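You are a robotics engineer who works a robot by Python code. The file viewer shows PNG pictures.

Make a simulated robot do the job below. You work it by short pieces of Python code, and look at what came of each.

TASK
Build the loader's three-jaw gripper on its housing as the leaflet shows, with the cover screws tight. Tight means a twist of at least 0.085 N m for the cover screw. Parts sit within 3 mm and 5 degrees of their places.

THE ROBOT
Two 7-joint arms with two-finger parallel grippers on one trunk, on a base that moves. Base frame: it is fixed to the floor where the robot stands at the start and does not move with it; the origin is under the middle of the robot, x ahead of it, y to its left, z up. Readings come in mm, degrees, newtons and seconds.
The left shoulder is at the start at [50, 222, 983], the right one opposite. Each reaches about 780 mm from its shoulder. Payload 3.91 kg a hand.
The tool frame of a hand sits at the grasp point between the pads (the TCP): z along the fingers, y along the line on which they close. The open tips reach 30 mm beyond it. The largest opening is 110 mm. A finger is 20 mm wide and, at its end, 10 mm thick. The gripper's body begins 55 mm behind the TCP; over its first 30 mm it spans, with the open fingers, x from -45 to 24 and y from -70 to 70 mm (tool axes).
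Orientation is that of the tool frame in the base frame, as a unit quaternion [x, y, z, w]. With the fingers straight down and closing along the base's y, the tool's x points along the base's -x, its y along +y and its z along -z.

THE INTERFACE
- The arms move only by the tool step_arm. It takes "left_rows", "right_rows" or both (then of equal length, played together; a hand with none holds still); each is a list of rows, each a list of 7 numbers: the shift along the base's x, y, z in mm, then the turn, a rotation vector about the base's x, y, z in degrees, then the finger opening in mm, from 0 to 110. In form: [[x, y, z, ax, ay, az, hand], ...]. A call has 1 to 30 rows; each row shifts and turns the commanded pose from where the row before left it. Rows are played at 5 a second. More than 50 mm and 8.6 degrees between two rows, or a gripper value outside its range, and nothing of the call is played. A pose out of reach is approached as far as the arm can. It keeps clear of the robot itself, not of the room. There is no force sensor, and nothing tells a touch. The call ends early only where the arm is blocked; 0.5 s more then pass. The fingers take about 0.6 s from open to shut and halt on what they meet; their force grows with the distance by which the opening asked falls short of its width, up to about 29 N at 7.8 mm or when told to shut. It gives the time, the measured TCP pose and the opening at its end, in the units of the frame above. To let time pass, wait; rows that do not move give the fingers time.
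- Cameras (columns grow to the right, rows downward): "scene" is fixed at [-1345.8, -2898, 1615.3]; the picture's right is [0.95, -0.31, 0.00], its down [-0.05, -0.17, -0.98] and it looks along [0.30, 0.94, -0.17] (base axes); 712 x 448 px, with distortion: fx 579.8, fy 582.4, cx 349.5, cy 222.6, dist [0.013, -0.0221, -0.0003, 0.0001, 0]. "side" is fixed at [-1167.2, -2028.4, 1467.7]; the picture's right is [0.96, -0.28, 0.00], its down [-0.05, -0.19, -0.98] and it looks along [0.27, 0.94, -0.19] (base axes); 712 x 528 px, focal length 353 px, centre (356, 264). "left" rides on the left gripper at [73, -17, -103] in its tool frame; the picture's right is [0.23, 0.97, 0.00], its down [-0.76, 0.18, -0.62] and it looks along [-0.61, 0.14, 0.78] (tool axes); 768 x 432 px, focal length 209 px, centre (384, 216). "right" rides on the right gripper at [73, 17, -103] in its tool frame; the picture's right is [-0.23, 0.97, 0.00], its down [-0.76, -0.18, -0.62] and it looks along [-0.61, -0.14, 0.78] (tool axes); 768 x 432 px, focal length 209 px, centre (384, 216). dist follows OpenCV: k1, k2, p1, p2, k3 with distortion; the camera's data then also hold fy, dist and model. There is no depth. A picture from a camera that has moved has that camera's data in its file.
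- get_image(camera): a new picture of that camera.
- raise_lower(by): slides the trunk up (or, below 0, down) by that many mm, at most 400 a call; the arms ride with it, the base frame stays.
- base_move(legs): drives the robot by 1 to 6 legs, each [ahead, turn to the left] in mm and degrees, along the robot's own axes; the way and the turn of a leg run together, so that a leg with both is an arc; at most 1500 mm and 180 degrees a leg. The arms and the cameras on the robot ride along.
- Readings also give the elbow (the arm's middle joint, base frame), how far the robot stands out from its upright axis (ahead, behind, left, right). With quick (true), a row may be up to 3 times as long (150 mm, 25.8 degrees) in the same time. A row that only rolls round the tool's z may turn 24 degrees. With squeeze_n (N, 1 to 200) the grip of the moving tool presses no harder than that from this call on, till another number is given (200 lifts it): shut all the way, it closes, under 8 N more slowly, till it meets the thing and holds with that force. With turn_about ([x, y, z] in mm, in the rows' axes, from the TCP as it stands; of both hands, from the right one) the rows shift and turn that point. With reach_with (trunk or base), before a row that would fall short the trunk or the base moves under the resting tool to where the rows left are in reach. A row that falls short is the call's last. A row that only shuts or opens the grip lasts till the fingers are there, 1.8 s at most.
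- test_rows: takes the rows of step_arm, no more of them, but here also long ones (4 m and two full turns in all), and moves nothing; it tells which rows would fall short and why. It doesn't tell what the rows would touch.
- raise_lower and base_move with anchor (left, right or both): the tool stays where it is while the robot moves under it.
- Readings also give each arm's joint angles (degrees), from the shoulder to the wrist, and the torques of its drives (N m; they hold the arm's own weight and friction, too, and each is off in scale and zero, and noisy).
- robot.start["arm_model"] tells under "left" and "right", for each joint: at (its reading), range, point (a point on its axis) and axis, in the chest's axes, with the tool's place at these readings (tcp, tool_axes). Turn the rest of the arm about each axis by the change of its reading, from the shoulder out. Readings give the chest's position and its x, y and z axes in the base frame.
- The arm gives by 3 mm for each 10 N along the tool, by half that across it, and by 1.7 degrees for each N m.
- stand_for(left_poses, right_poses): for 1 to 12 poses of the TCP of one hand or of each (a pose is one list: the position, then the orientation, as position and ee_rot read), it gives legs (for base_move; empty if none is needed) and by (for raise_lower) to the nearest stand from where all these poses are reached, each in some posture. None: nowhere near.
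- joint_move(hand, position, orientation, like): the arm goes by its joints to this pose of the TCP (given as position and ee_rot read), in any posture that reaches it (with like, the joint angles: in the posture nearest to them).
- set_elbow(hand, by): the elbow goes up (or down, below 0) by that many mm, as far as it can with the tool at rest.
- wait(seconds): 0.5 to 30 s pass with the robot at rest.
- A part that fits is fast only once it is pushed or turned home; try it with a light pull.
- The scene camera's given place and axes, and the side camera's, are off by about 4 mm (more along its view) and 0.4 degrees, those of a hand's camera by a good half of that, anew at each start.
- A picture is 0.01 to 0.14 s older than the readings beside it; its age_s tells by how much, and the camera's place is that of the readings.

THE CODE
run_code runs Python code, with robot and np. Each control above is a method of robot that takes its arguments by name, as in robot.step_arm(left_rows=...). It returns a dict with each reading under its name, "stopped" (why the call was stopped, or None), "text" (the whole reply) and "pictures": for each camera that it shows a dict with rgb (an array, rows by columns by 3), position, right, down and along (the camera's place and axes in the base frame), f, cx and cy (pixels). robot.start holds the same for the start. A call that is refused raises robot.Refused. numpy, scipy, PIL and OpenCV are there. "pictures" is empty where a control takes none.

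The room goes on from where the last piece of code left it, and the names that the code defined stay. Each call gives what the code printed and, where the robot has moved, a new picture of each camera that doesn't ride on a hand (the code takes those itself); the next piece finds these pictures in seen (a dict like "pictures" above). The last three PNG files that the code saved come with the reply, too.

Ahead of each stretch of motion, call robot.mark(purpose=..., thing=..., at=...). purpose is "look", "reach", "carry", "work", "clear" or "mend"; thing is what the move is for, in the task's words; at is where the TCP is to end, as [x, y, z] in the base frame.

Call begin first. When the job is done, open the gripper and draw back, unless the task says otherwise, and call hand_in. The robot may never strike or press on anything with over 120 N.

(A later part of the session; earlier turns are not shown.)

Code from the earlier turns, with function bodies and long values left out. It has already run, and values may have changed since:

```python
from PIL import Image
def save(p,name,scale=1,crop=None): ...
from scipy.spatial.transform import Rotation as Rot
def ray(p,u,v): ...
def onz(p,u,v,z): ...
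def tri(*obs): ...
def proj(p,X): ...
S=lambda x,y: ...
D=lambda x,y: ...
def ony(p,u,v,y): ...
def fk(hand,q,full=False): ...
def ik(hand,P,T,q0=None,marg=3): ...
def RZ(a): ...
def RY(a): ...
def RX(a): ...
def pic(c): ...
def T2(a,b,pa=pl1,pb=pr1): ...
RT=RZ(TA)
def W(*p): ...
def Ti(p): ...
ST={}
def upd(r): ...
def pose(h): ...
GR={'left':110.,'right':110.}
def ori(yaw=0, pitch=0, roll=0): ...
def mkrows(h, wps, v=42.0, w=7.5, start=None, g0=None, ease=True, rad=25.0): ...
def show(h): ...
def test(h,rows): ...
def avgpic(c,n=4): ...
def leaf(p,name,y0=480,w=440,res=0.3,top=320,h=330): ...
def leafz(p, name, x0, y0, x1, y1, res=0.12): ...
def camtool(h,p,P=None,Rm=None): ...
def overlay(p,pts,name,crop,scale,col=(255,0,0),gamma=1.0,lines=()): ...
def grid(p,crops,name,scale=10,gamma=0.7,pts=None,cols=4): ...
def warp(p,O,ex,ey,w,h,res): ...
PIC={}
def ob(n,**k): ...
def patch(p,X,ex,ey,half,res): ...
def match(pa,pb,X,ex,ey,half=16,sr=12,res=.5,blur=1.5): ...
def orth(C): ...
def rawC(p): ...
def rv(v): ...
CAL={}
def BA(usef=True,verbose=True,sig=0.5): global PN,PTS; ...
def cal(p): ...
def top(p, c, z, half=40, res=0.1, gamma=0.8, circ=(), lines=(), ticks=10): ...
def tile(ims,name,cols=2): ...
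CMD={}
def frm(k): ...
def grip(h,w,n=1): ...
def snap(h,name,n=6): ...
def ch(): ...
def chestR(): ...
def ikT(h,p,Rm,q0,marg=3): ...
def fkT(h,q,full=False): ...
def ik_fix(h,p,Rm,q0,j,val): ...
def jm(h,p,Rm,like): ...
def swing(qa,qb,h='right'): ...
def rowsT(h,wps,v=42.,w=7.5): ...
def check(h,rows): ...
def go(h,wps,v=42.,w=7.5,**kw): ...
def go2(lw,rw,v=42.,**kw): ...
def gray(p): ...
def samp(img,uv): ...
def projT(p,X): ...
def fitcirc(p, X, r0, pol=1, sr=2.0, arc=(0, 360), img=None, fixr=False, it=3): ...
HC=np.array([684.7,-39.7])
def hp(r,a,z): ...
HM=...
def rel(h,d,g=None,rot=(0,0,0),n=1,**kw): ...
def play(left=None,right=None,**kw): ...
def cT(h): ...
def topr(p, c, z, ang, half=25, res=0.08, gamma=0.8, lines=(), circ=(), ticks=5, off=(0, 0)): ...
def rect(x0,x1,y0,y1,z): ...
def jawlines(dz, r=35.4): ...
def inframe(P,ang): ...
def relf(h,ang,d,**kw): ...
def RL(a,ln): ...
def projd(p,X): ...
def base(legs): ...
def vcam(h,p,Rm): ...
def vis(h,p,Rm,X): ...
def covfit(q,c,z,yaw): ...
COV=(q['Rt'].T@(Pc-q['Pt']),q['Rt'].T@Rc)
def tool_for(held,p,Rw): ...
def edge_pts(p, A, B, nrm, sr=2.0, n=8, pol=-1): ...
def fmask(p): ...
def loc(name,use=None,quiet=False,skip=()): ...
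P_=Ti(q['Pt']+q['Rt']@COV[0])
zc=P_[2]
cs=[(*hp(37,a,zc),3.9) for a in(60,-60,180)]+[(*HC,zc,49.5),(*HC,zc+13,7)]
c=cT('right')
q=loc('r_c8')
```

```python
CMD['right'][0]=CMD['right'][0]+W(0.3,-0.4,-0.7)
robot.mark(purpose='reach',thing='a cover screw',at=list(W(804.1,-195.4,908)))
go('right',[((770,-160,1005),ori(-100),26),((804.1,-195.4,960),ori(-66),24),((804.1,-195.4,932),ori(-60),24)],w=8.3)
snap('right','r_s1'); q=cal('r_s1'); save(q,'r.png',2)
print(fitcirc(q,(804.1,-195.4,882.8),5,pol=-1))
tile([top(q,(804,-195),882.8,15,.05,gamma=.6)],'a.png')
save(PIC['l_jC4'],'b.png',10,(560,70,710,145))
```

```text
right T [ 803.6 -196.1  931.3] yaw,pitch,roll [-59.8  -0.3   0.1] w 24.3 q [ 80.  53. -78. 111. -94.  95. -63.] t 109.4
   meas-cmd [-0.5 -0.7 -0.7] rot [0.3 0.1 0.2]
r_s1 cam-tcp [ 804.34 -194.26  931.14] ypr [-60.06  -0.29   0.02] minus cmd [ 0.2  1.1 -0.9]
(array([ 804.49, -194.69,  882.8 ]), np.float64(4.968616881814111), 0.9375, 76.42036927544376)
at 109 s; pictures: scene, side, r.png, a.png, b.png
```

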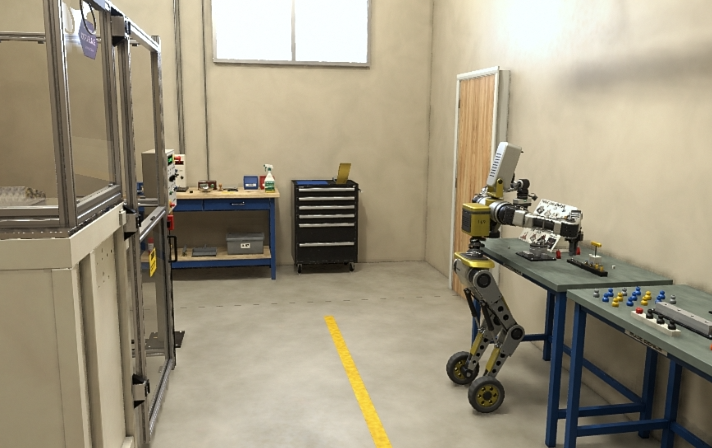

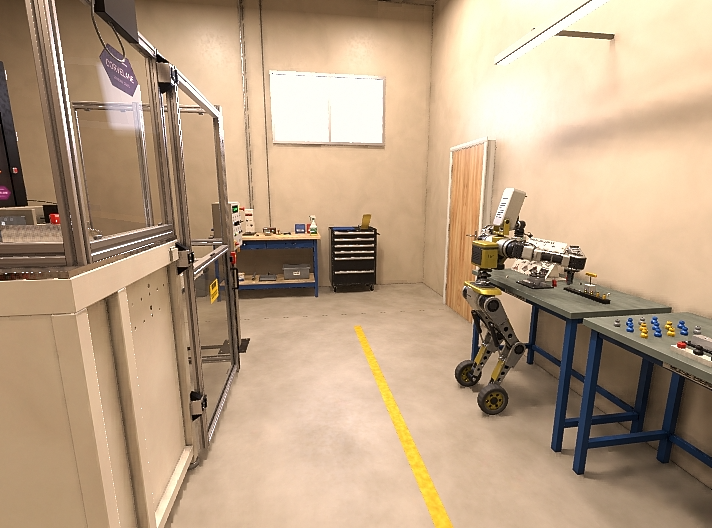

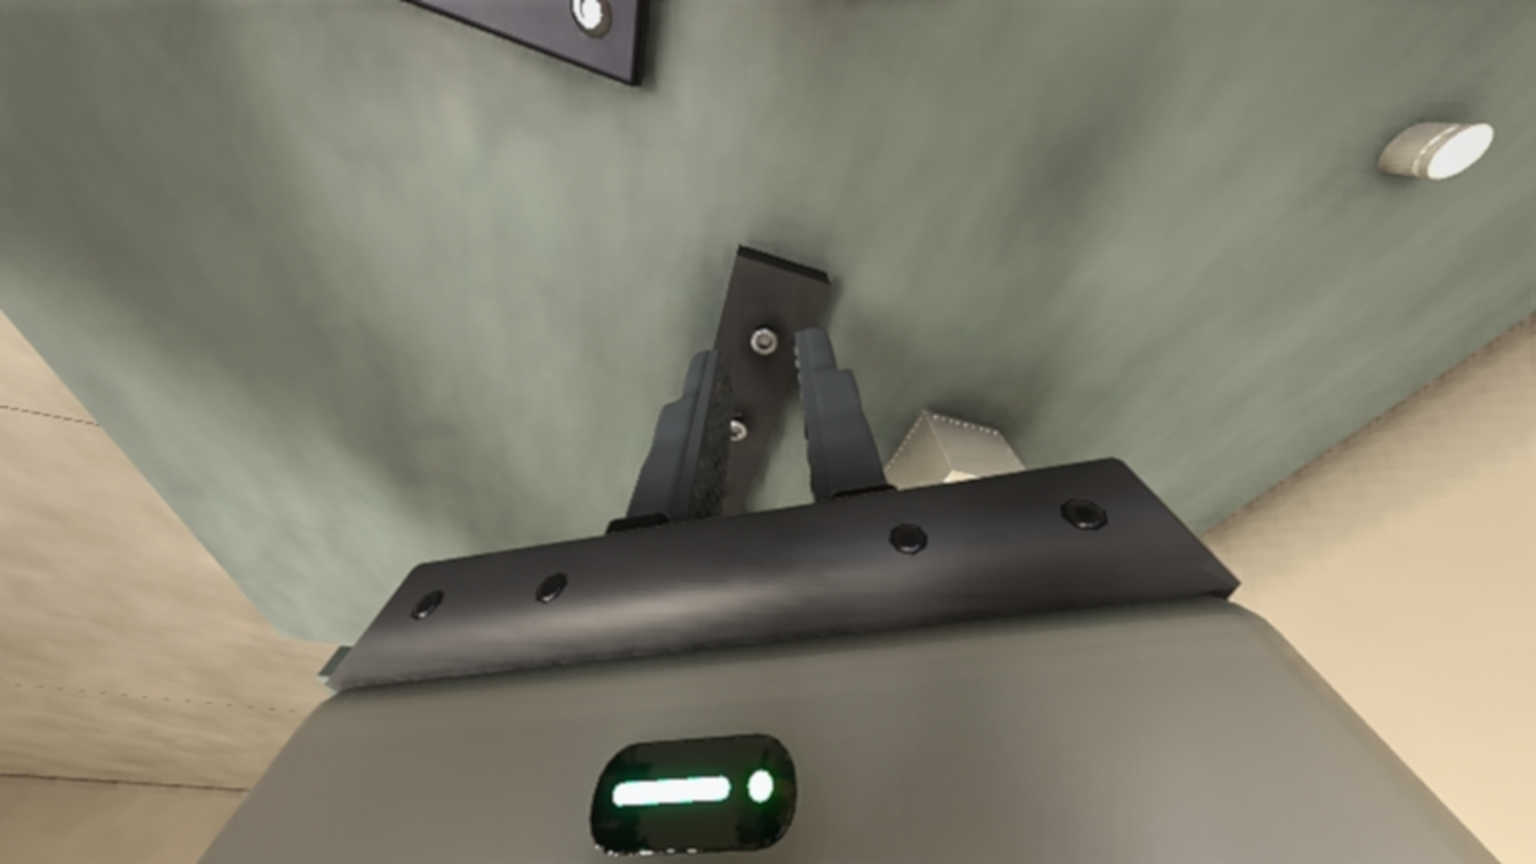

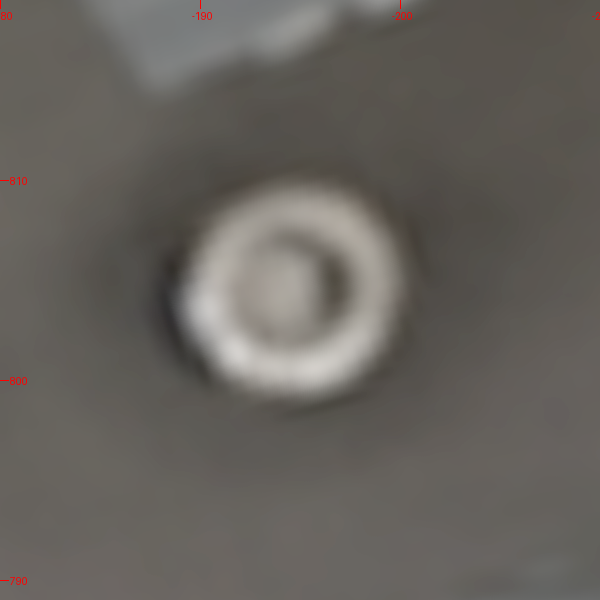

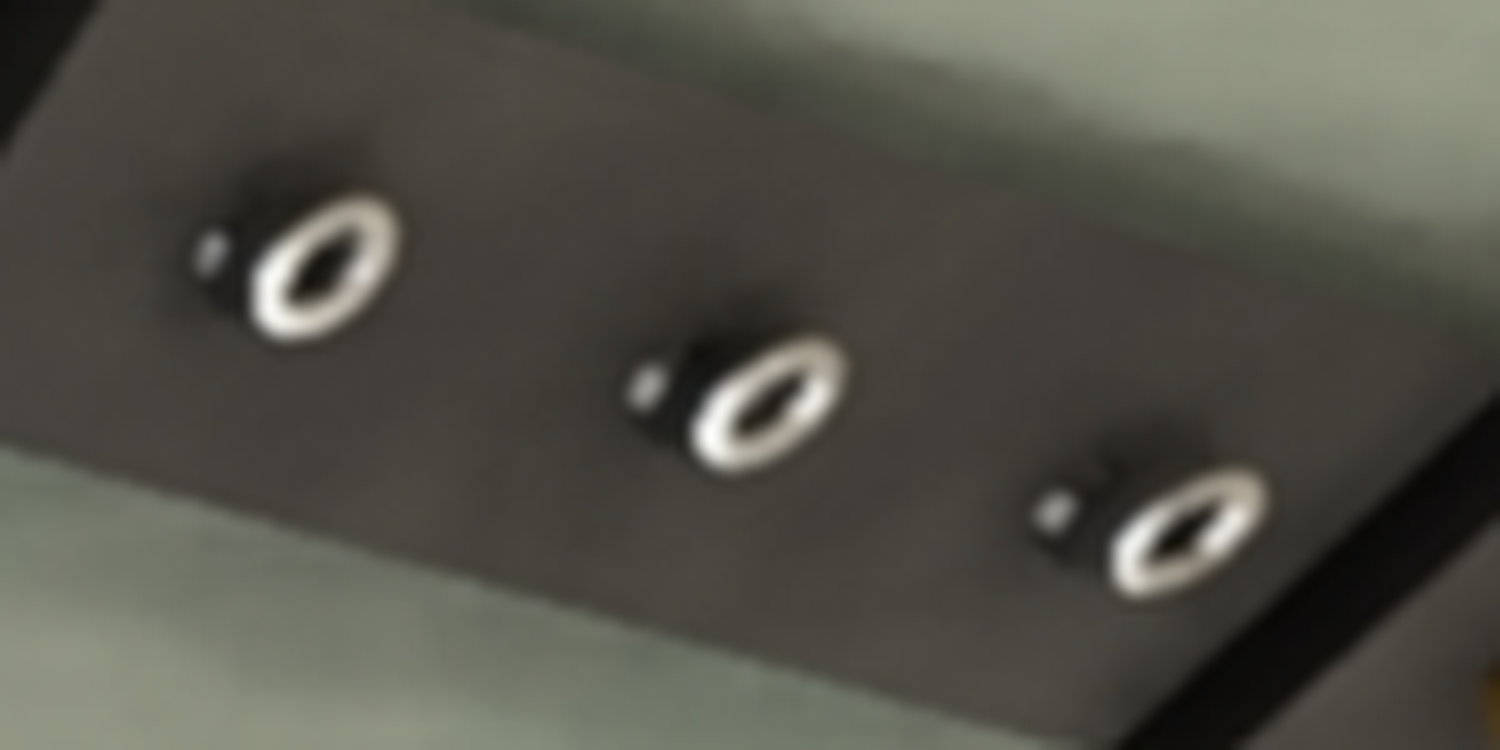

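```python
obs=[]
for k in('r_s1','l_jC4','l_jC8','r_park2','r_piston2'):
    p=cal(k); f=fitcirc(p,(804.2,-195.3,882.8),5,pol=-1); print(k,f); obs.append((p,*projT(p,f[0])))
X,e=tri(*obs); print(Ti(X),e)
c=cT('right')
go('right',[((c[0]+.25,c[1]-.7,c[2]-23.3),None,20)],v=15)
snap('right','r_s2'); q=cal('r_s2')
def intool(q,X): return q['Rt'].T@(W(X)-q['Pt'])
f=fitcirc(q,(804.4,-195.2,882.8),5,pol=-1); print(f,intool(q,f[0]))
save(q,'r.png',10,(344,150,424,230))
```

```text
r_s1 (array([ 804.49, -194.69,  882.8 ]), np.float64(4.969440748656858), 0.9375, 76.46216244866241)
l_jC4 (array([ 804.83, -194.44,  882.8 ]), np.float64(4.946766078850437), 0.9375, 90.06064675487613)
l_jC8 (array([ 804.32, -194.38,  882.8 ]), np.float64(5.02595259549142), 0.8541666666666666, 95.71262520672781)
r_park2 (array([ 803.23, -195.06,  882.8 ]), np.float64(5.019610102747451), 1.0, 107.29040768437216)
r_piston2 (array([ 804.26, -195.3 ,  882.8 ]), np.float64(4.974529879595399), 0.9375, 105.73969194627898)
[ 804.33 -194.87  882.27] [0.2, 0.5, 0.1, 1.0, 0.3]
right T [ 804.1 -196.   909.2] yaw,pitch,roll [-59.8  -0.2  -0.1] w 20.3 q [ 77.  53. -80. 110. -97.  93. -63.] t 110.7
   meas-cmd [-0.3  0.1  0.5] rot [0.1 0.2 0.2]
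r_s2 cam-tcp [ 804.19 -195.87  909.18] ypr [-60.13  -0.25   0.03] minus cmd [-0.2  0.2  0.5]
(array([ 803.64, -195.92,  882.8 ]), np.float64(5.003320978660829), 0.9791666666666666, 67.83349527799703) [ 0.12 -0.52 26.39]
at 111 s; pictures: scene, side, r.png
```

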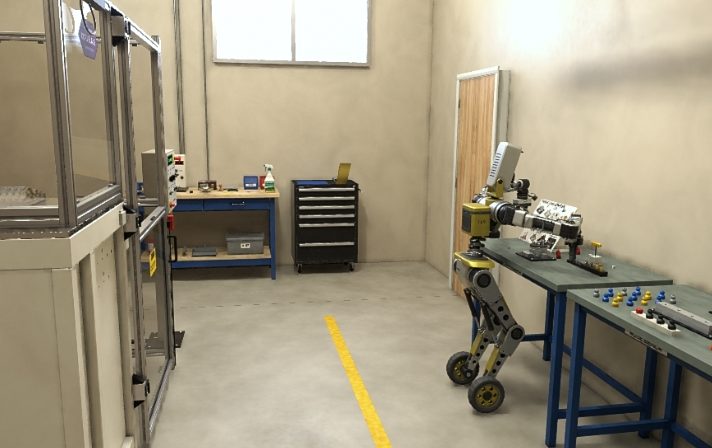

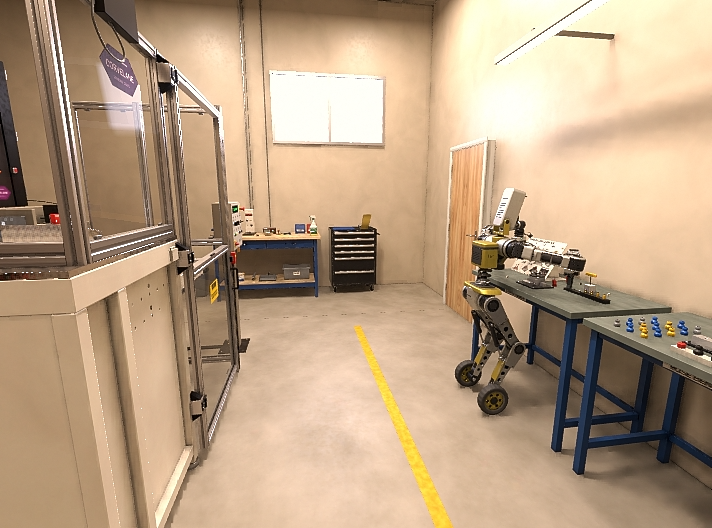

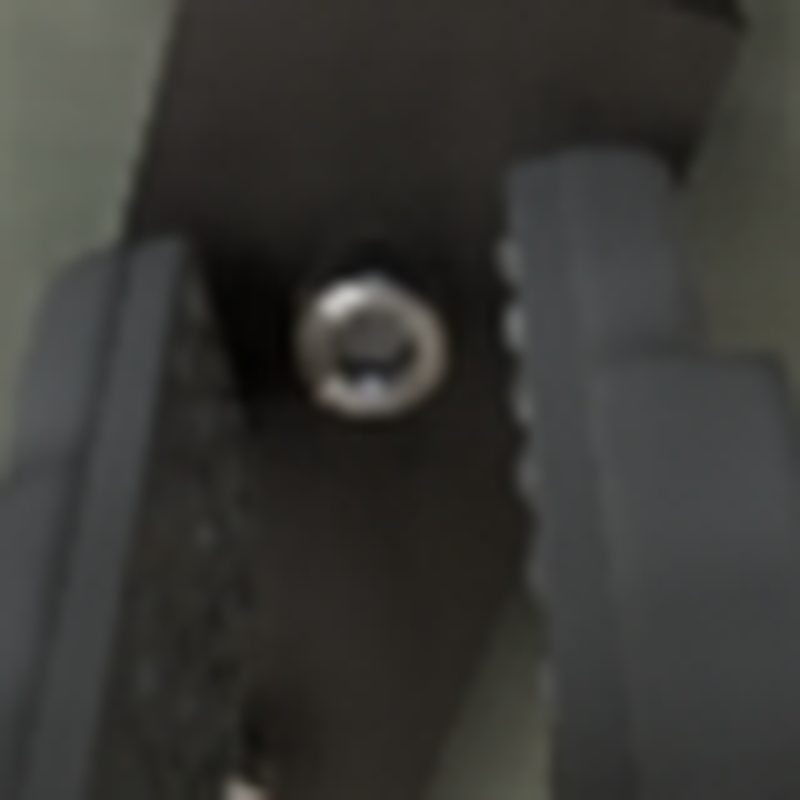

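```python
rel('right',(-0.4,-0.25,-2.4))
play(right=grip('right',0),squeeze_n=25)
assert 7.5<ST['right_gripper_width']<11.5
snap('right','r_s3'); q=cal('r_s3')
f=fitcirc(q,(804,-195.7,882.3),5,pol=-1); print(f,intool(q,f[0]) if f else None)
tg=hp(37,-60,0)
robot.mark(purpose='carry',thing='a cover screw',at=list(W(tg[0],tg[1],975)))
c=cT('right')
go('right',[((c[0],c[1],c[2]+22),None,None)],v=12)
snap('right','r_s4'); q=cal('r_s4')
tile([Image.fromarray((255*(PIC[k]['rgb'][140:230,344:424]/255.)**.6).astype(np.uint8)).resize((720,810),Image.BICUBIC) for k in('r_s3','r_s4')],'a.png')
```

```text
right T [ 804.3 -196.4  905.2] yaw,pitch,roll [-59.8  -0.2  -0.1] w 20.3 q [ 77.  53. -80. 110. -97.  92. -63.] t 111.2
   meas-cmd [ 0.4 -0.  -1.1] rot [0.1 0.2 0.2]
right T [ 804.3 -196.4  905. ] yaw,pitch,roll [-59.8  -0.2  -0.1] w 8.7 q [ 77.  53. -80. 110. -97.  92. -63.] t 112.3
   meas-cmd [ 0.4 -0.  -1.3] rot [0.1 0.2 0.2]
r_s3 cam-tcp [ 804.15 -195.81  905.97] ypr [-60.1   -0.31  -0.17] minus cmd [ 0.2  0.5 -0.3]
(array([ 805.52, -194.73,  882.3 ]), np.float64(5.267763182427157), 0.35416666666666663, 15.685204150501534) [ 0.12  1.8  23.67]
right T [ 803.6 -196.9  928.5] yaw,pitch,roll [-59.8  -0.3   0.1] w 8.6 q [ 79.  53. -78. 111. -95.  95. -63.] t 113.3
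   meas-cmd [-0.4 -0.5  0.2] rot [0.3 0.1 0.2]
r_s4 cam-tcp [ 803.18 -196.56  928.61] ypr [-60.02  -0.4    0.01] minus cmd [-0.8 -0.2  0.3]
at 113 s; pictures: scene, side, a.png
```

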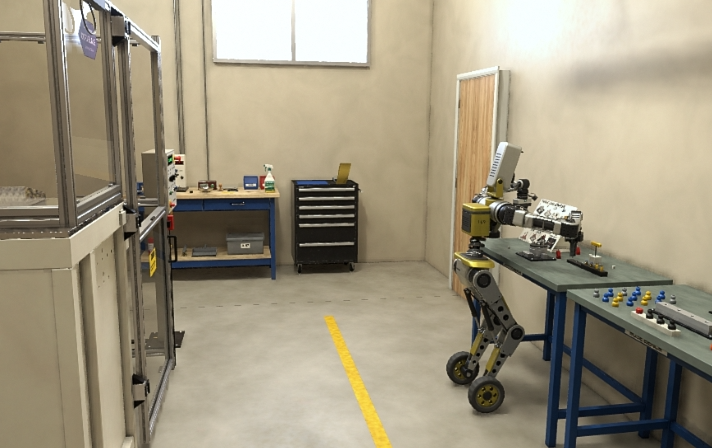

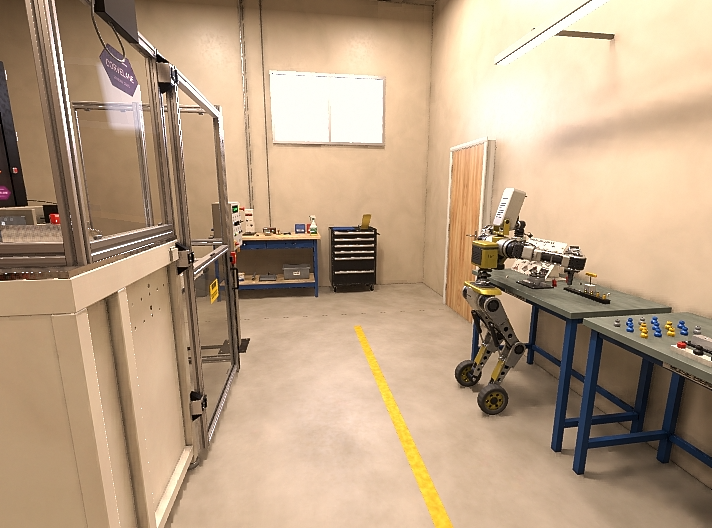

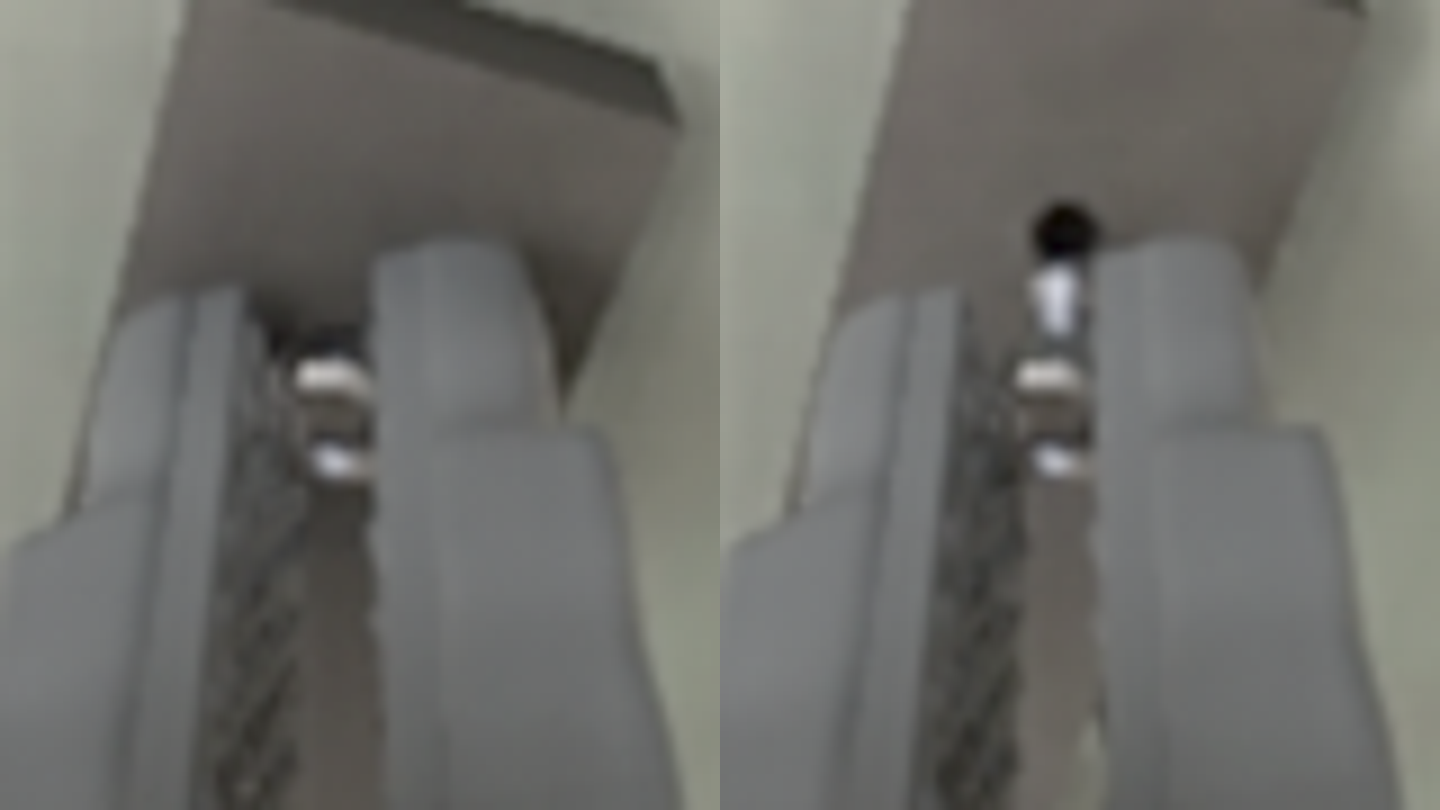

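```python
def tproj(h,X):
    c=CAL[h]; Y=(np.array(X,float)-c['t'])@c['C']; return np.array([384,216])+c['f']*Y[...,:2]/Y[...,2:]
print([(z,tproj('right',[3,0,z]).round(1)) for z in(40,42,44,46,48,50)], [tproj('right',[x,0,23.7]).round(1) for x in(5,-5)])
tg=hp(37,-60,0)
go('right',[((795,-185,975),ori(-40),None),((730,-105,1005),ori(50),None),((tg[0],tg[1],995),ori(78),None),((tg[0],tg[1],981),ori(80),None)],w=8.3)
HM_top={k:HM.pop(k) for k in('hF','hBL','hBR')}
CZ=930.7
snap('right','r_s5'); q=loc('r_s5')
save(q,'r.png',6,(314,100,454,240))
tile([top(q,tg,CZ,20,.06,gamma=.6,circ=[(tg[0],tg[1],CZ,3.9),(*Ti(q['Pt']+q['Rt']@[0,0,45.7]),3,(255,0,0)),(*Ti(q['Pt']+q['Rt']@[0,0,23.7]),5,(255,0,0))])],'a.png')
```

```text
[(40, array([381. , 171.7])), (42, array([381. , 170.5])), (44, array([381. , 169.2])), (46, array([381.1, 168. ])), (48, array([381.1, 166.8])), (50, array([381.1, 165.6]))] [array([380. , 180.5]), array([383.4, 193.2])]
right T [702.  -72.1 981.2] yaw,pitch,roll [80.1 -0.2 -0.1] w 8.6 q [  89.   35.  -78.  127.  -84.  100. -168.] t 117.5
   meas-cmd [-1.2 -0.3  0.2] rot [-0.2 -0.1  0.1]
r_s5 cam-tcp [702.53 -71.76 981.19] ypr [79.91 -0.21 -0.16] minus cmd [-0.7 -0.   0.2]
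loc r_s5 ['fR', 'fL', 'sR', 'pFR', 'pBR'] ['fF', 'fLs', 'fRs', 'sRb', 'sRf', 'sRo'] shift [ 0.2  -0.   -0.16] rms 0.69 TCP [702.72 -71.79 981.  ] minus cmd [-0.48 -0.05 -0.  ]
at 118 s; pictures: scene, side, r.png, a.png
```

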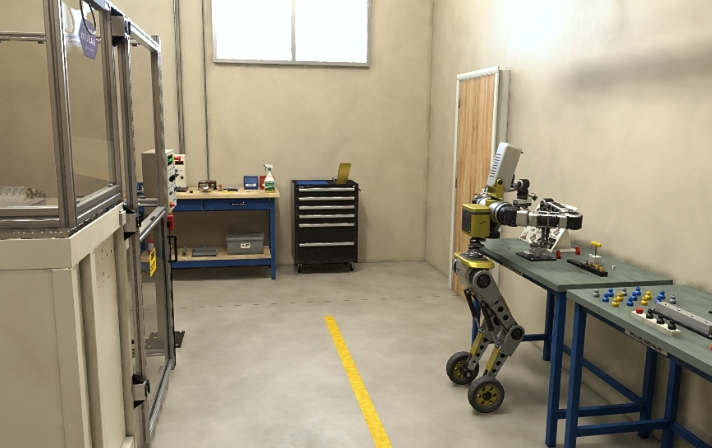

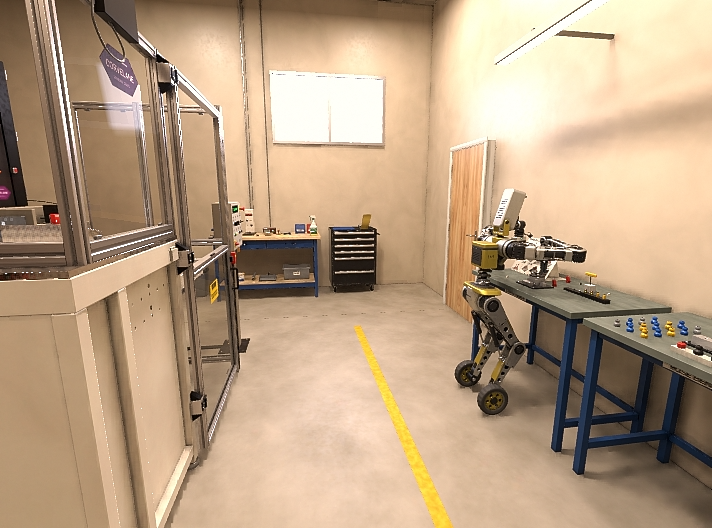

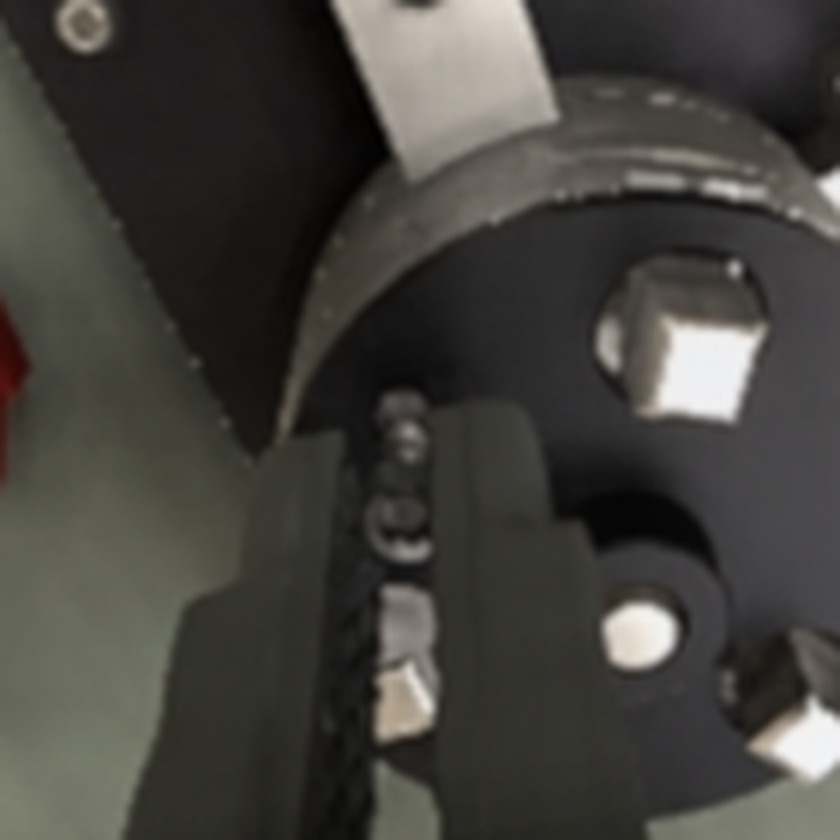

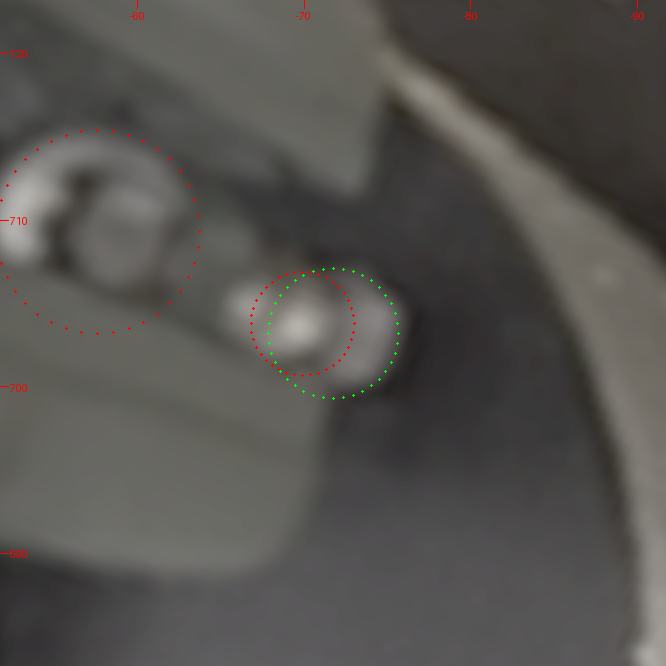

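```python
play(right=[[*W(0.5,0.05,-3),0,0,0,0.]]+[[0,0,-4.,0,0,0,0.]]*2+[[0,0,-2.5,0,0,0,0.]])
snap('right','r_s6'); q=loc('r_s6'); print(ST['right_joint torques'])
if q['Pt'][2]-CMD['right'][0][2]<.8:
    rel('right',(0,0,-3)); snap('right','r_s6'); q=loc('r_s6'); print(ST['right_joint torques'])
save(q,'r.png',6,(314,100,454,240))
```

```text
right T [703.4 -70.8 967.3] yaw,pitch,roll [79.9 -0.2 -0.1] w 8.6 q [  87.   35.  -80.  127.  -87.   98. -168.] t 118.6
   meas-cmd [-0.3  0.9 -0.2] rot [-0.2 -0.1 -0.1]
r_s6 cam-tcp [703.51 -70.62 967.53] ypr [79.75 -0.24 -0.07] minus cmd [-0.2  1.1  0. ]
loc r_s6 ['fR', 'fL', 'sR', 'pFL', 'pFR', 'pBR'] ['fF', 'fLs', 'fRs', 'sRb', 'sRf', 'sRo'] shift [-0.14 -0.33 -0.01] rms 0.65 TCP [703.33 -71.22 967.33] minus cmd [-0.37  0.47 -0.17]
[9.72, 0.55, 5.55, -0.04, -0.04, -0.02, -0.02]
right T [703.1 -71.3 965.5] yaw,pitch,roll [80.1 -0.2 -0. ] w 8.7 q [  87.   35.  -80.  127.  -87.   98. -168.] t 119.1
   meas-cmd [-0.6  0.4  1. ] rot [-0.2  0.   0.1]
r_s6 cam-tcp [703.84 -70.92 965.5 ] ypr [79.78 -0.33 -0.06] minus cmd [0.1 0.8 1. ]
loc r_s6 ['fR', 'fL', 'sR', 'pFL', 'pFR', 'pBR'] ['fF', 'fLs', 'fRs', 'sRb', 'sRf', 'sRo'] shift [-0.52 -0.33 -0.92] rms 0.7 TCP [703.21 -71.33 964.5 ] minus cmd [-0.49  0.36 -0.  ]
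[9.74, 1.13, 5.87, -0.97, -0.31, 0.18, -0.05]
at 119 s; pictures: scene, side, r.png
```

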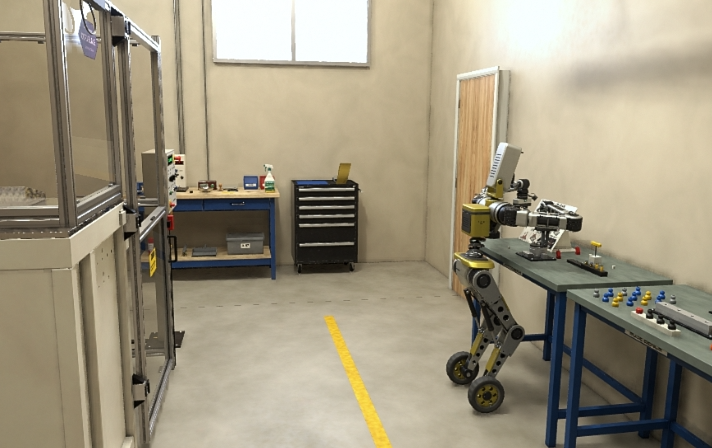

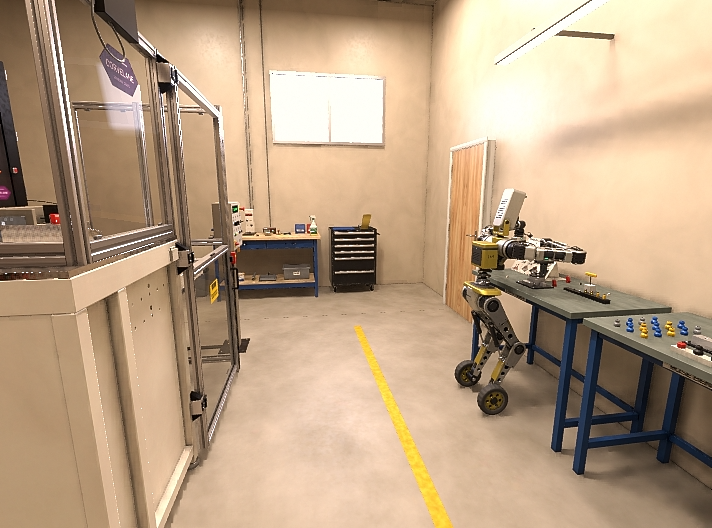

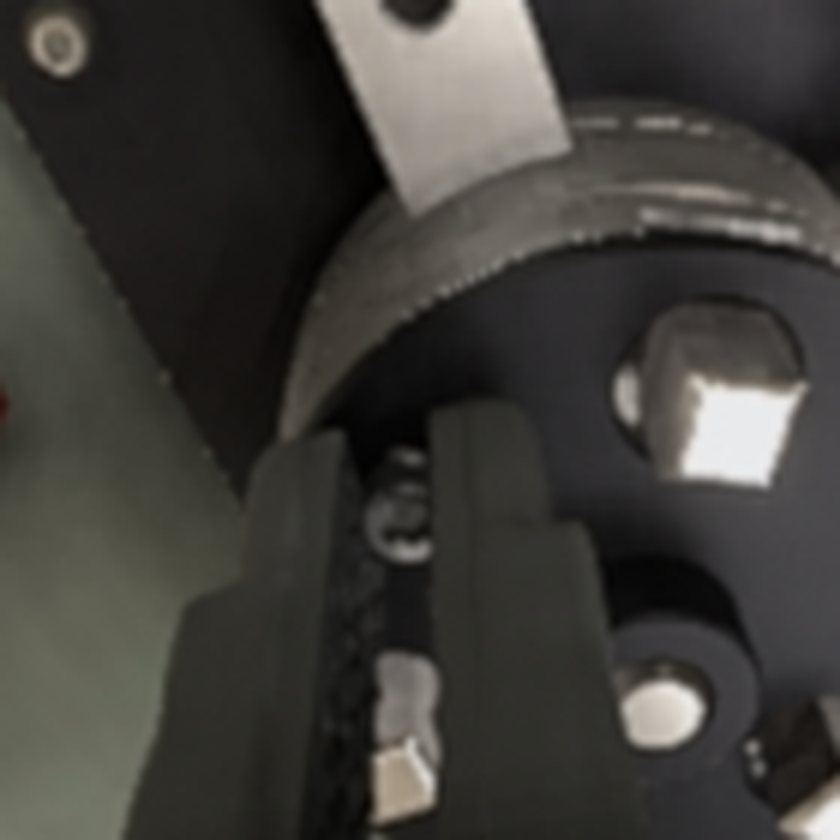

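```python
rel('right',(0,0,-2)); snap('right','r_s7'); q=loc('r_s7'); print(ST['right_joint torques'])
for i in range(3):
    upd(robot.wait(seconds=.5)); print(ST['right_joint torques'],ST['left_joint torques'])
save(q,'r.png',6,(314,100,454,240))
```

```text
right T [703.1 -71.3 965.5] yaw,pitch,roll [79.9 -0.2 -0. ] w 8.6 q [  87.   35.  -80.  127.  -87.   98. -168.] t 119.5
   meas-cmd [-0.6  0.4  3. ] rot [-0.2  0.  -0.1]
r_s7 cam-tcp [703.75 -70.91 965.46] ypr [79.74 -0.3  -0.09] minus cmd [0.  0.8 3. ]
loc r_s7 ['fR', 'fL', 'sR', 'pFL', 'pFR', 'pBR'] ['fF', 'fLs', 'fRs', 'sRb', 'sRf', 'sRo'] shift [-0.5  -0.13 -0.71] rms 0.66 TCP [703.16 -71.25 964.58] minus cmd [-0.54  0.45  2.08]
[8.58, 1.1, 4.31, -0.83, -0.65, 0.02, -0.03]
[9.33, 0.77, 4.48, -0.72, -0.61, 0.1, -0.01] [11.93, -0.57, 3.57, -2.23, 0.04, 0.01, 0.06]
[9.18, 0.85, 4.49, -0.98, -0.57, 0.07, -0.03] [12.04, -0.69, 3.54, -2.17, 0.03, 0.0, 0.07]
[9.13, 0.68, 4.59, -0.8, -0.6, 0.09, -0.03] [12.09, -0.77, 3.74, -2.11, 0.03, -0.01, 0.06]
at 121 s; pictures: scene, side, r.png
```

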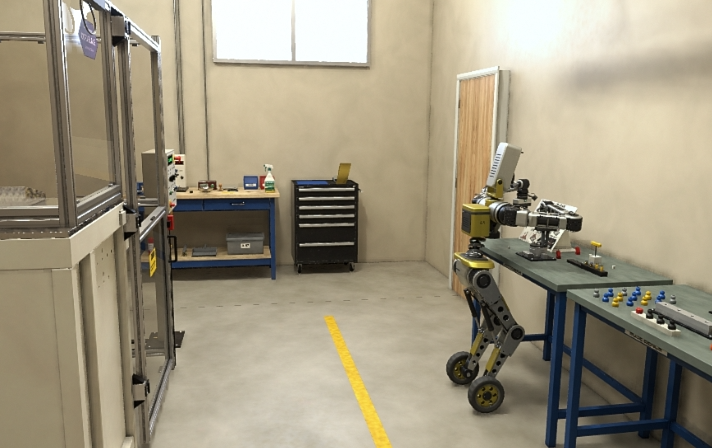

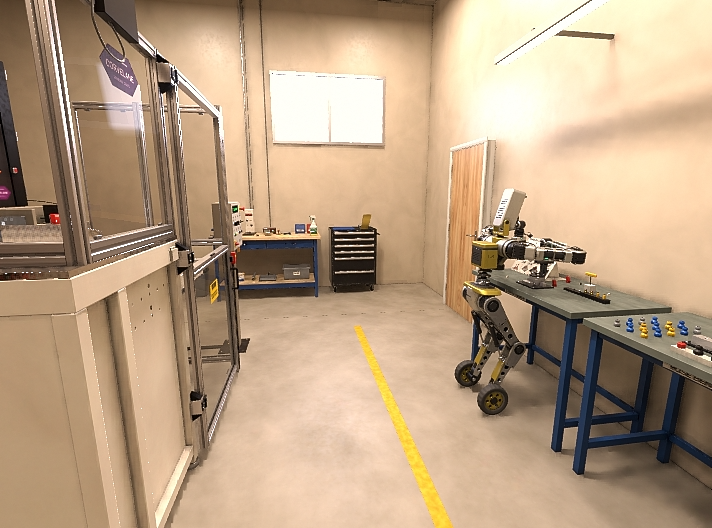

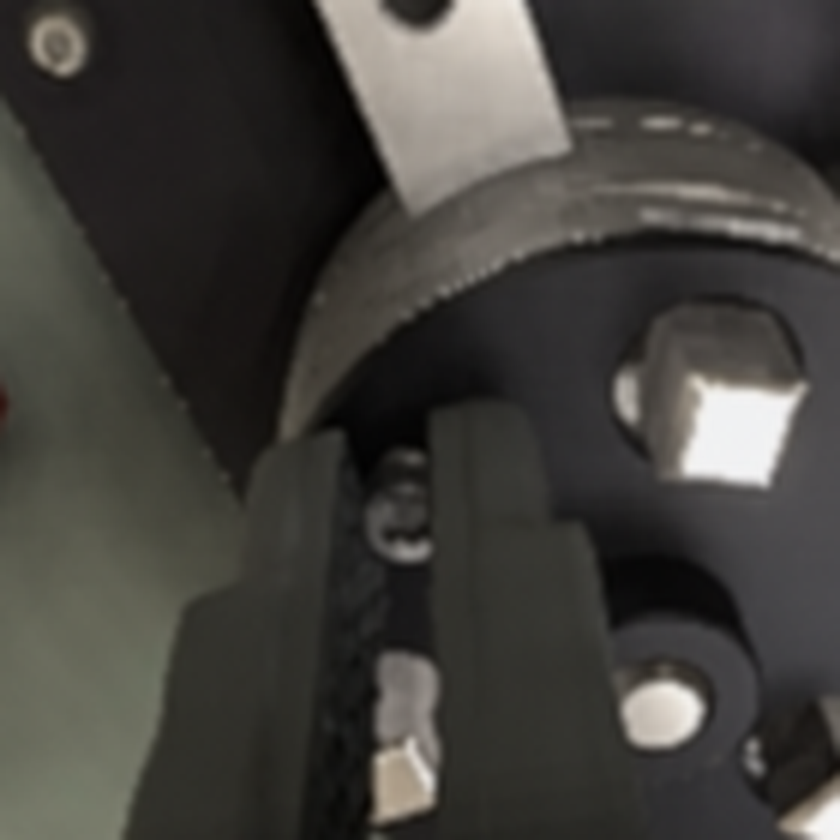

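```python
def roll(h,deg,g=None,step=22.,**kw):
    # deg>0: anticlockwise seen from above
    g=GR[h] if g is None else g
    n=int(np.ceil(abs(deg)/step)); ax=-CMD[h][1][:,2]
    rows=[[0.,0.,0.,*map(float,ax*deg/n),float(g)]]*n
    check(h,rows); r=play(**{h:rows},**kw); print('   torque7',ST[h+'_joint torques'][6]); return r
robot.mark(purpose='work',thing='a cover screw',at=list(W(703.2,-71.7,962)))
roll('right',-165); snap('right','r_s8'); q=loc('r_s8')
roll('right',-168); snap('right','r_s9'); q=loc('r_s9')
def crops(names,box=(344,140,424,230),k=7,g=.6): return [Image.fromarray((255*(PIC[n]['rgb'][box[1]:box[3],box[0]:box[2]]/255.)**g).astype(np.uint8)).resize(((box[2]-box[0])*k,(box[3]-box[1])*k),Image.BICUBIC) for n in names]
tile(crops(['r_s7','r_s8','r_s9']),'a.png',3)
```

```text
right T [702.7 -72.5 963.1] yaw,pitch,roll [-84.9   0.2  -0.3] w 8.7 q [ 90.  36. -82. 127. -85.  96.  -3.] t 123.1
   meas-cmd [-1.  -0.8  0.6] rot [-0.2  0.3  0.1]
   torque7 0.03
r_s8 cam-tcp [701.81 -71.95 964.17] ypr [-85.04   0.06  -0.26] minus cmd [-1.9 -0.3  1.7]
loc r_s8 ['pFR'] ['fF', 'fLs', 'fRs'] shift [ 1.88 -0.13 -0.27] rms 0.67 TCP [703.77 -72.07 963.89] minus cmd [ 0.07 -0.38  1.39]
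right T [701.7 -70.9 964.6] yaw,pitch,roll [107.2  -0.1  -0.1] w 8.7 q [ 95.  36. -86. 127. -83.  93. 164.] t 125.1
   meas-cmd [-2.   0.8  2.1] rot [-0.1 -0.1  0.2]
   torque7 0.01
r_s9 cam-tcp [701.81 -70.55 963.99] ypr [107.14  -0.18  -0.03] minus cmd [-1.9  1.1  1.5]
loc r_s9 ['fR', 'sR', 'pFL', 'pFR', 'pBR'] ['fF', 'fLs', 'fRs', 'sRb', 'sRf', 'sRo'] shift [ 1.25 -1.02 -0.57] rms 0.71 TCP [703.1  -71.65 963.35] minus cmd [-0.6   0.04  0.85]
at 125 s; pictures: scene, side, a.png
```

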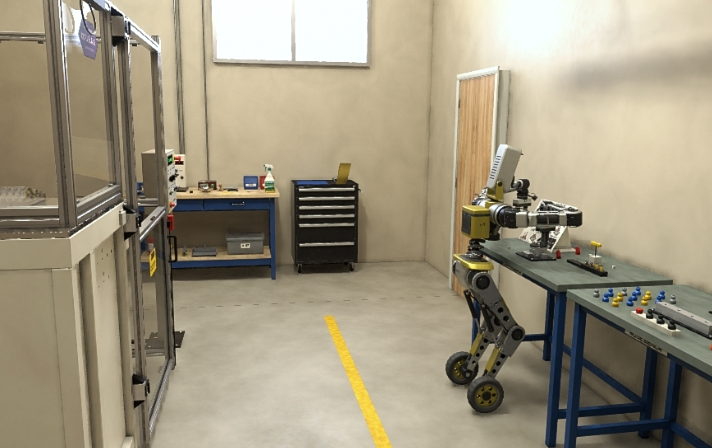

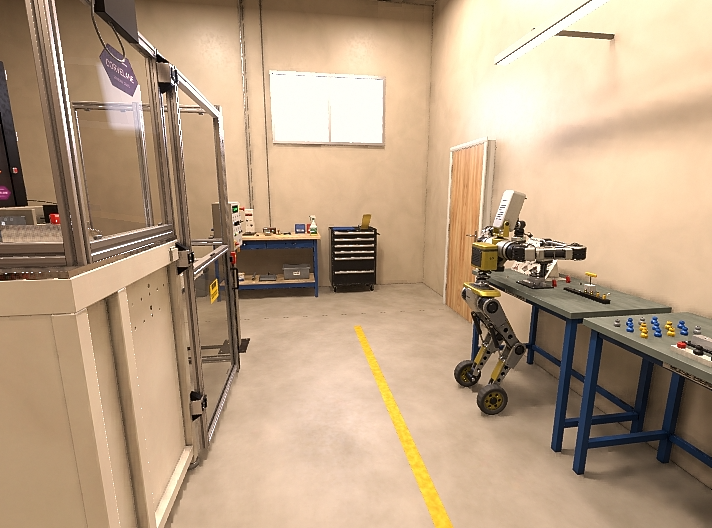

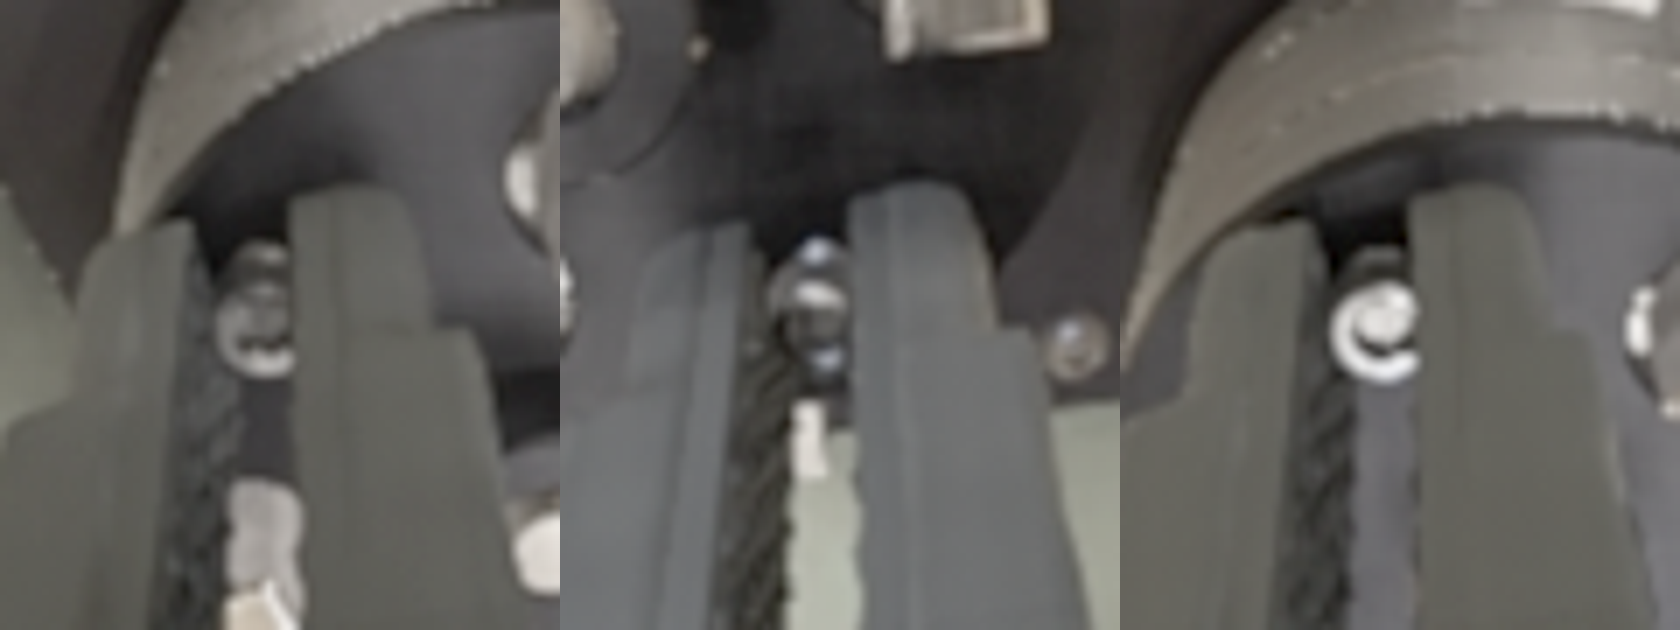

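```python
def rollrows(h,deg,g,step=23.5):
    n=int(np.ceil(abs(deg)/step)); ax=-CMD[h][1][:,2]
    return [[0.,0.,0.,*map(float,ax*deg/n),float(g)]]*n
def windback(h,deg=329,g=16):
    rows=grip(h,g)+rollrows(h,deg,g); check(h,rows); play(**{h:rows})
def stroke(h,deg=329,sq=200):
    rows=grip(h,0)+rollrows(h,-deg,0); check(h,rows); play(**{h:rows},squeeze_n=sq); print('   torque7',ST[h+'_joint torques'][6])
def head(name,tg,z0):
    q=loc(name); out=[]
    f=fitcirc(q,(tg[0],tg[1],z0),5,pol=-1,sr=2.5)
    if f:
        o,d=ray(q,*projT(q,f[0])); o=Ti(o);d=Ti(d); t=((np.array(tg[:2])-o[:2])@d[:2])/(d[:2]@d[:2]); print('head top z',round((o+t*d)[2],2),'side miss',round(np.linalg.norm((o+t*d)[:2]-tg[:2]),2),'fit',np.round(f[1:],2))
    return q
print(ST['chest position'])
tg=hp(37,-60,0)
windback('right'); snap('right','r_t1'); head('r_t1',tg,939.7)
stroke('right'); snap('right','r_t2'); loc('r_t2')
tile(crops(['r_t1','r_t2']),'a.png',3)
```

```text
[388.6, -29.6, 1114.8]
right T [703.5 -71.6 962.9] yaw,pitch,roll [76.3  0.1  0.1] w 15.8 q [  85.   35.  -77.  127.  -87.  101. -164.] t 128.7
   meas-cmd [-0.2  0.1  0.4] rot [0.1 0.1 0.3]
r_t1 cam-tcp [704.07 -71.63 962.38] ypr [76.1   0.15  0.06] minus cmd [ 0.4  0.1 -0.1]
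loc r_t1 ['fR', 'fL', 'sR', 'pFR', 'pBR'] ['fF', 'fLs', 'fRs', 'sRb', 'sRf', 'sRo'] shift [-0.49 -0.42  0.51] rms 0.98 TCP [703.5  -72.1  962.83] minus cmd [-0.2  -0.41  0.33]
head top z 940.41 side miss 0.0 fit [ 4.94  0.92 56.02]
right T [703.  -72.  962.8] yaw,pitch,roll [107.2   0.    0.3] w 8.6 q [ 94.  36. -85. 127. -83.  94. 164.] t 132.4
   meas-cmd [-0.7 -0.3  0.3] rot [-0.1  0.3  0.2]
   torque7 0.08
r_t2 cam-tcp [703.01 -70.76 963.8 ] ypr [106.8   -0.1    0.28] minus cmd [-0.7  0.9  1.3]
loc r_t2 ['fR', 'sR', 'pFR', 'pBR'] ['fF', 'fRs', 'sRb', 'sRf', 'sRo'] shift [ 0.93 -1.77 -1.01] rms 0.73 TCP [703.55 -72.6  962.76] minus cmd [-0.15 -0.91  0.26]
at 132 s; pictures: scene, side, a.png
```

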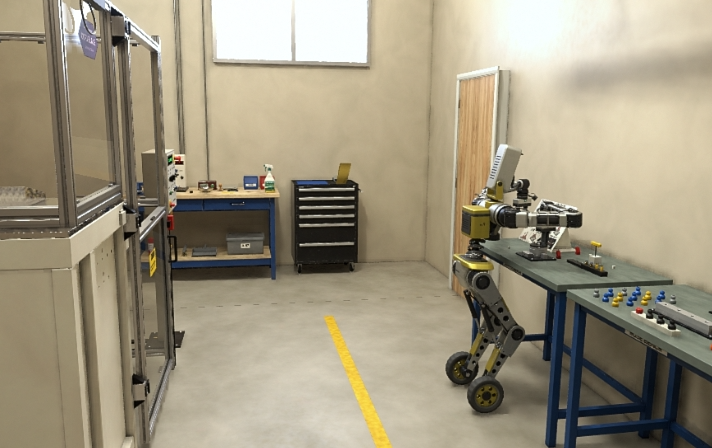

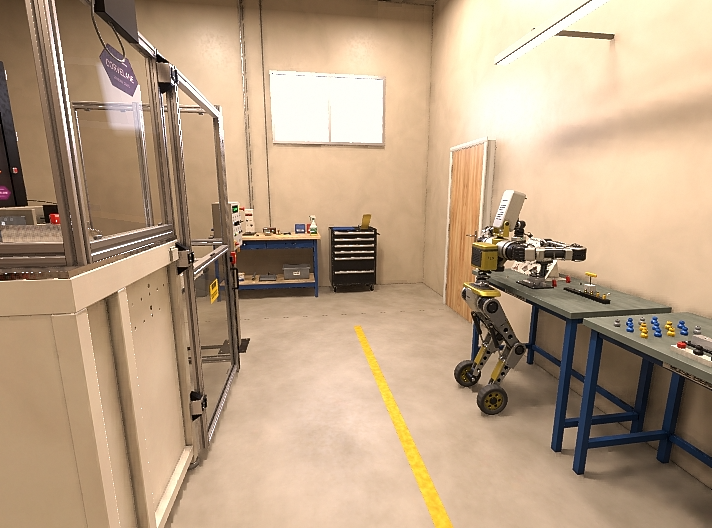

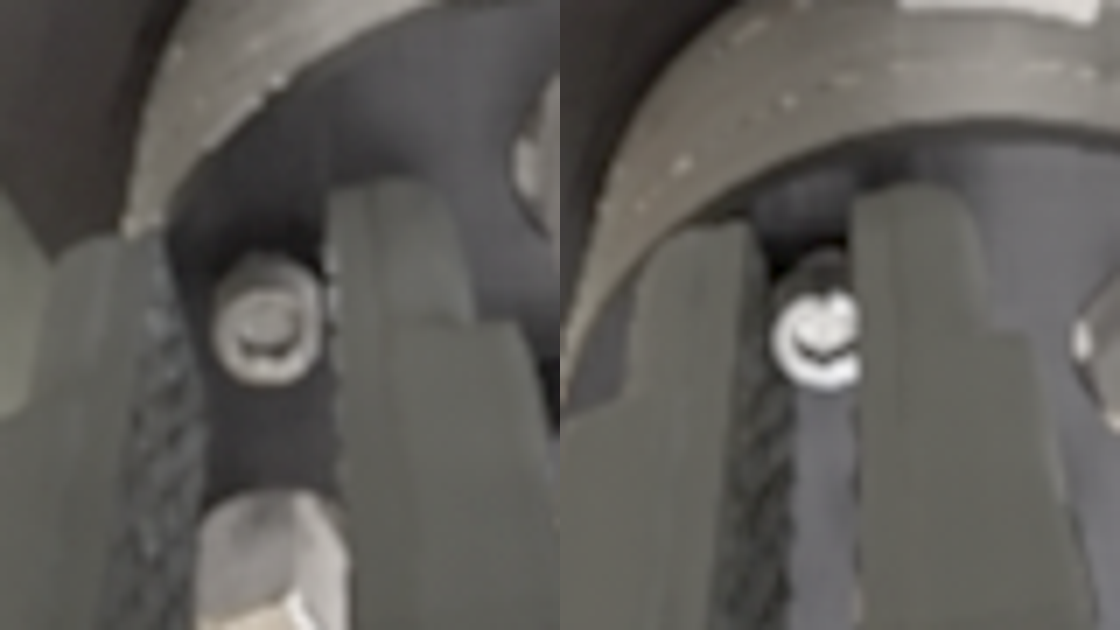

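```python
def tq(h,n=3):
    o=[]
    for i in range(n):
        upd(robot.wait(seconds=.5)); o.append(ST[h+'_joint torques'])
    o=np.array(o); print('torques',o.mean(0),'j7',o[:,6]); return o
tq('right')
snap('right','r_t3',12); q=head('r_t3',tg,940)
tile(crops(['r_s7','r_s9','r_t1','r_t3'],box=(364,162,400,202),k=12,g=.5),'a.png',4)
for z in(940.4,934.4,930.7): print(z,projT(q,[tg[0],tg[1],z]))
```

```text
torques [10.25 -0.17  6.1  -1.6  -0.61 -0.42  0.03] j7 [0.04 0.05 0.  ]
r_t3 cam-tcp [703.   -70.71 963.87] ypr [106.71  -0.12   0.3 ] minus cmd [-0.7  1.   1.4]
loc r_t3 ['fR', 'sR', 'pFR', 'pBR'] ['fF', 'fLs', 'fRs', 'sRb', 'sRf', 'sRo'] shift [ 0.52 -0.8  -0.49] rms 0.9 TCP [703.63 -72.13 962.93] minus cmd [-0.07 -0.43  0.43]
head top z 940.48 side miss 0.16 fit [  4.77   0.71 114.19]
940.4 [382.21 188.74]
934.4 [382.23 184.23]
930.7 [382.24 181.6 ]
at 134 s; pictures: scene, side, a.png
```

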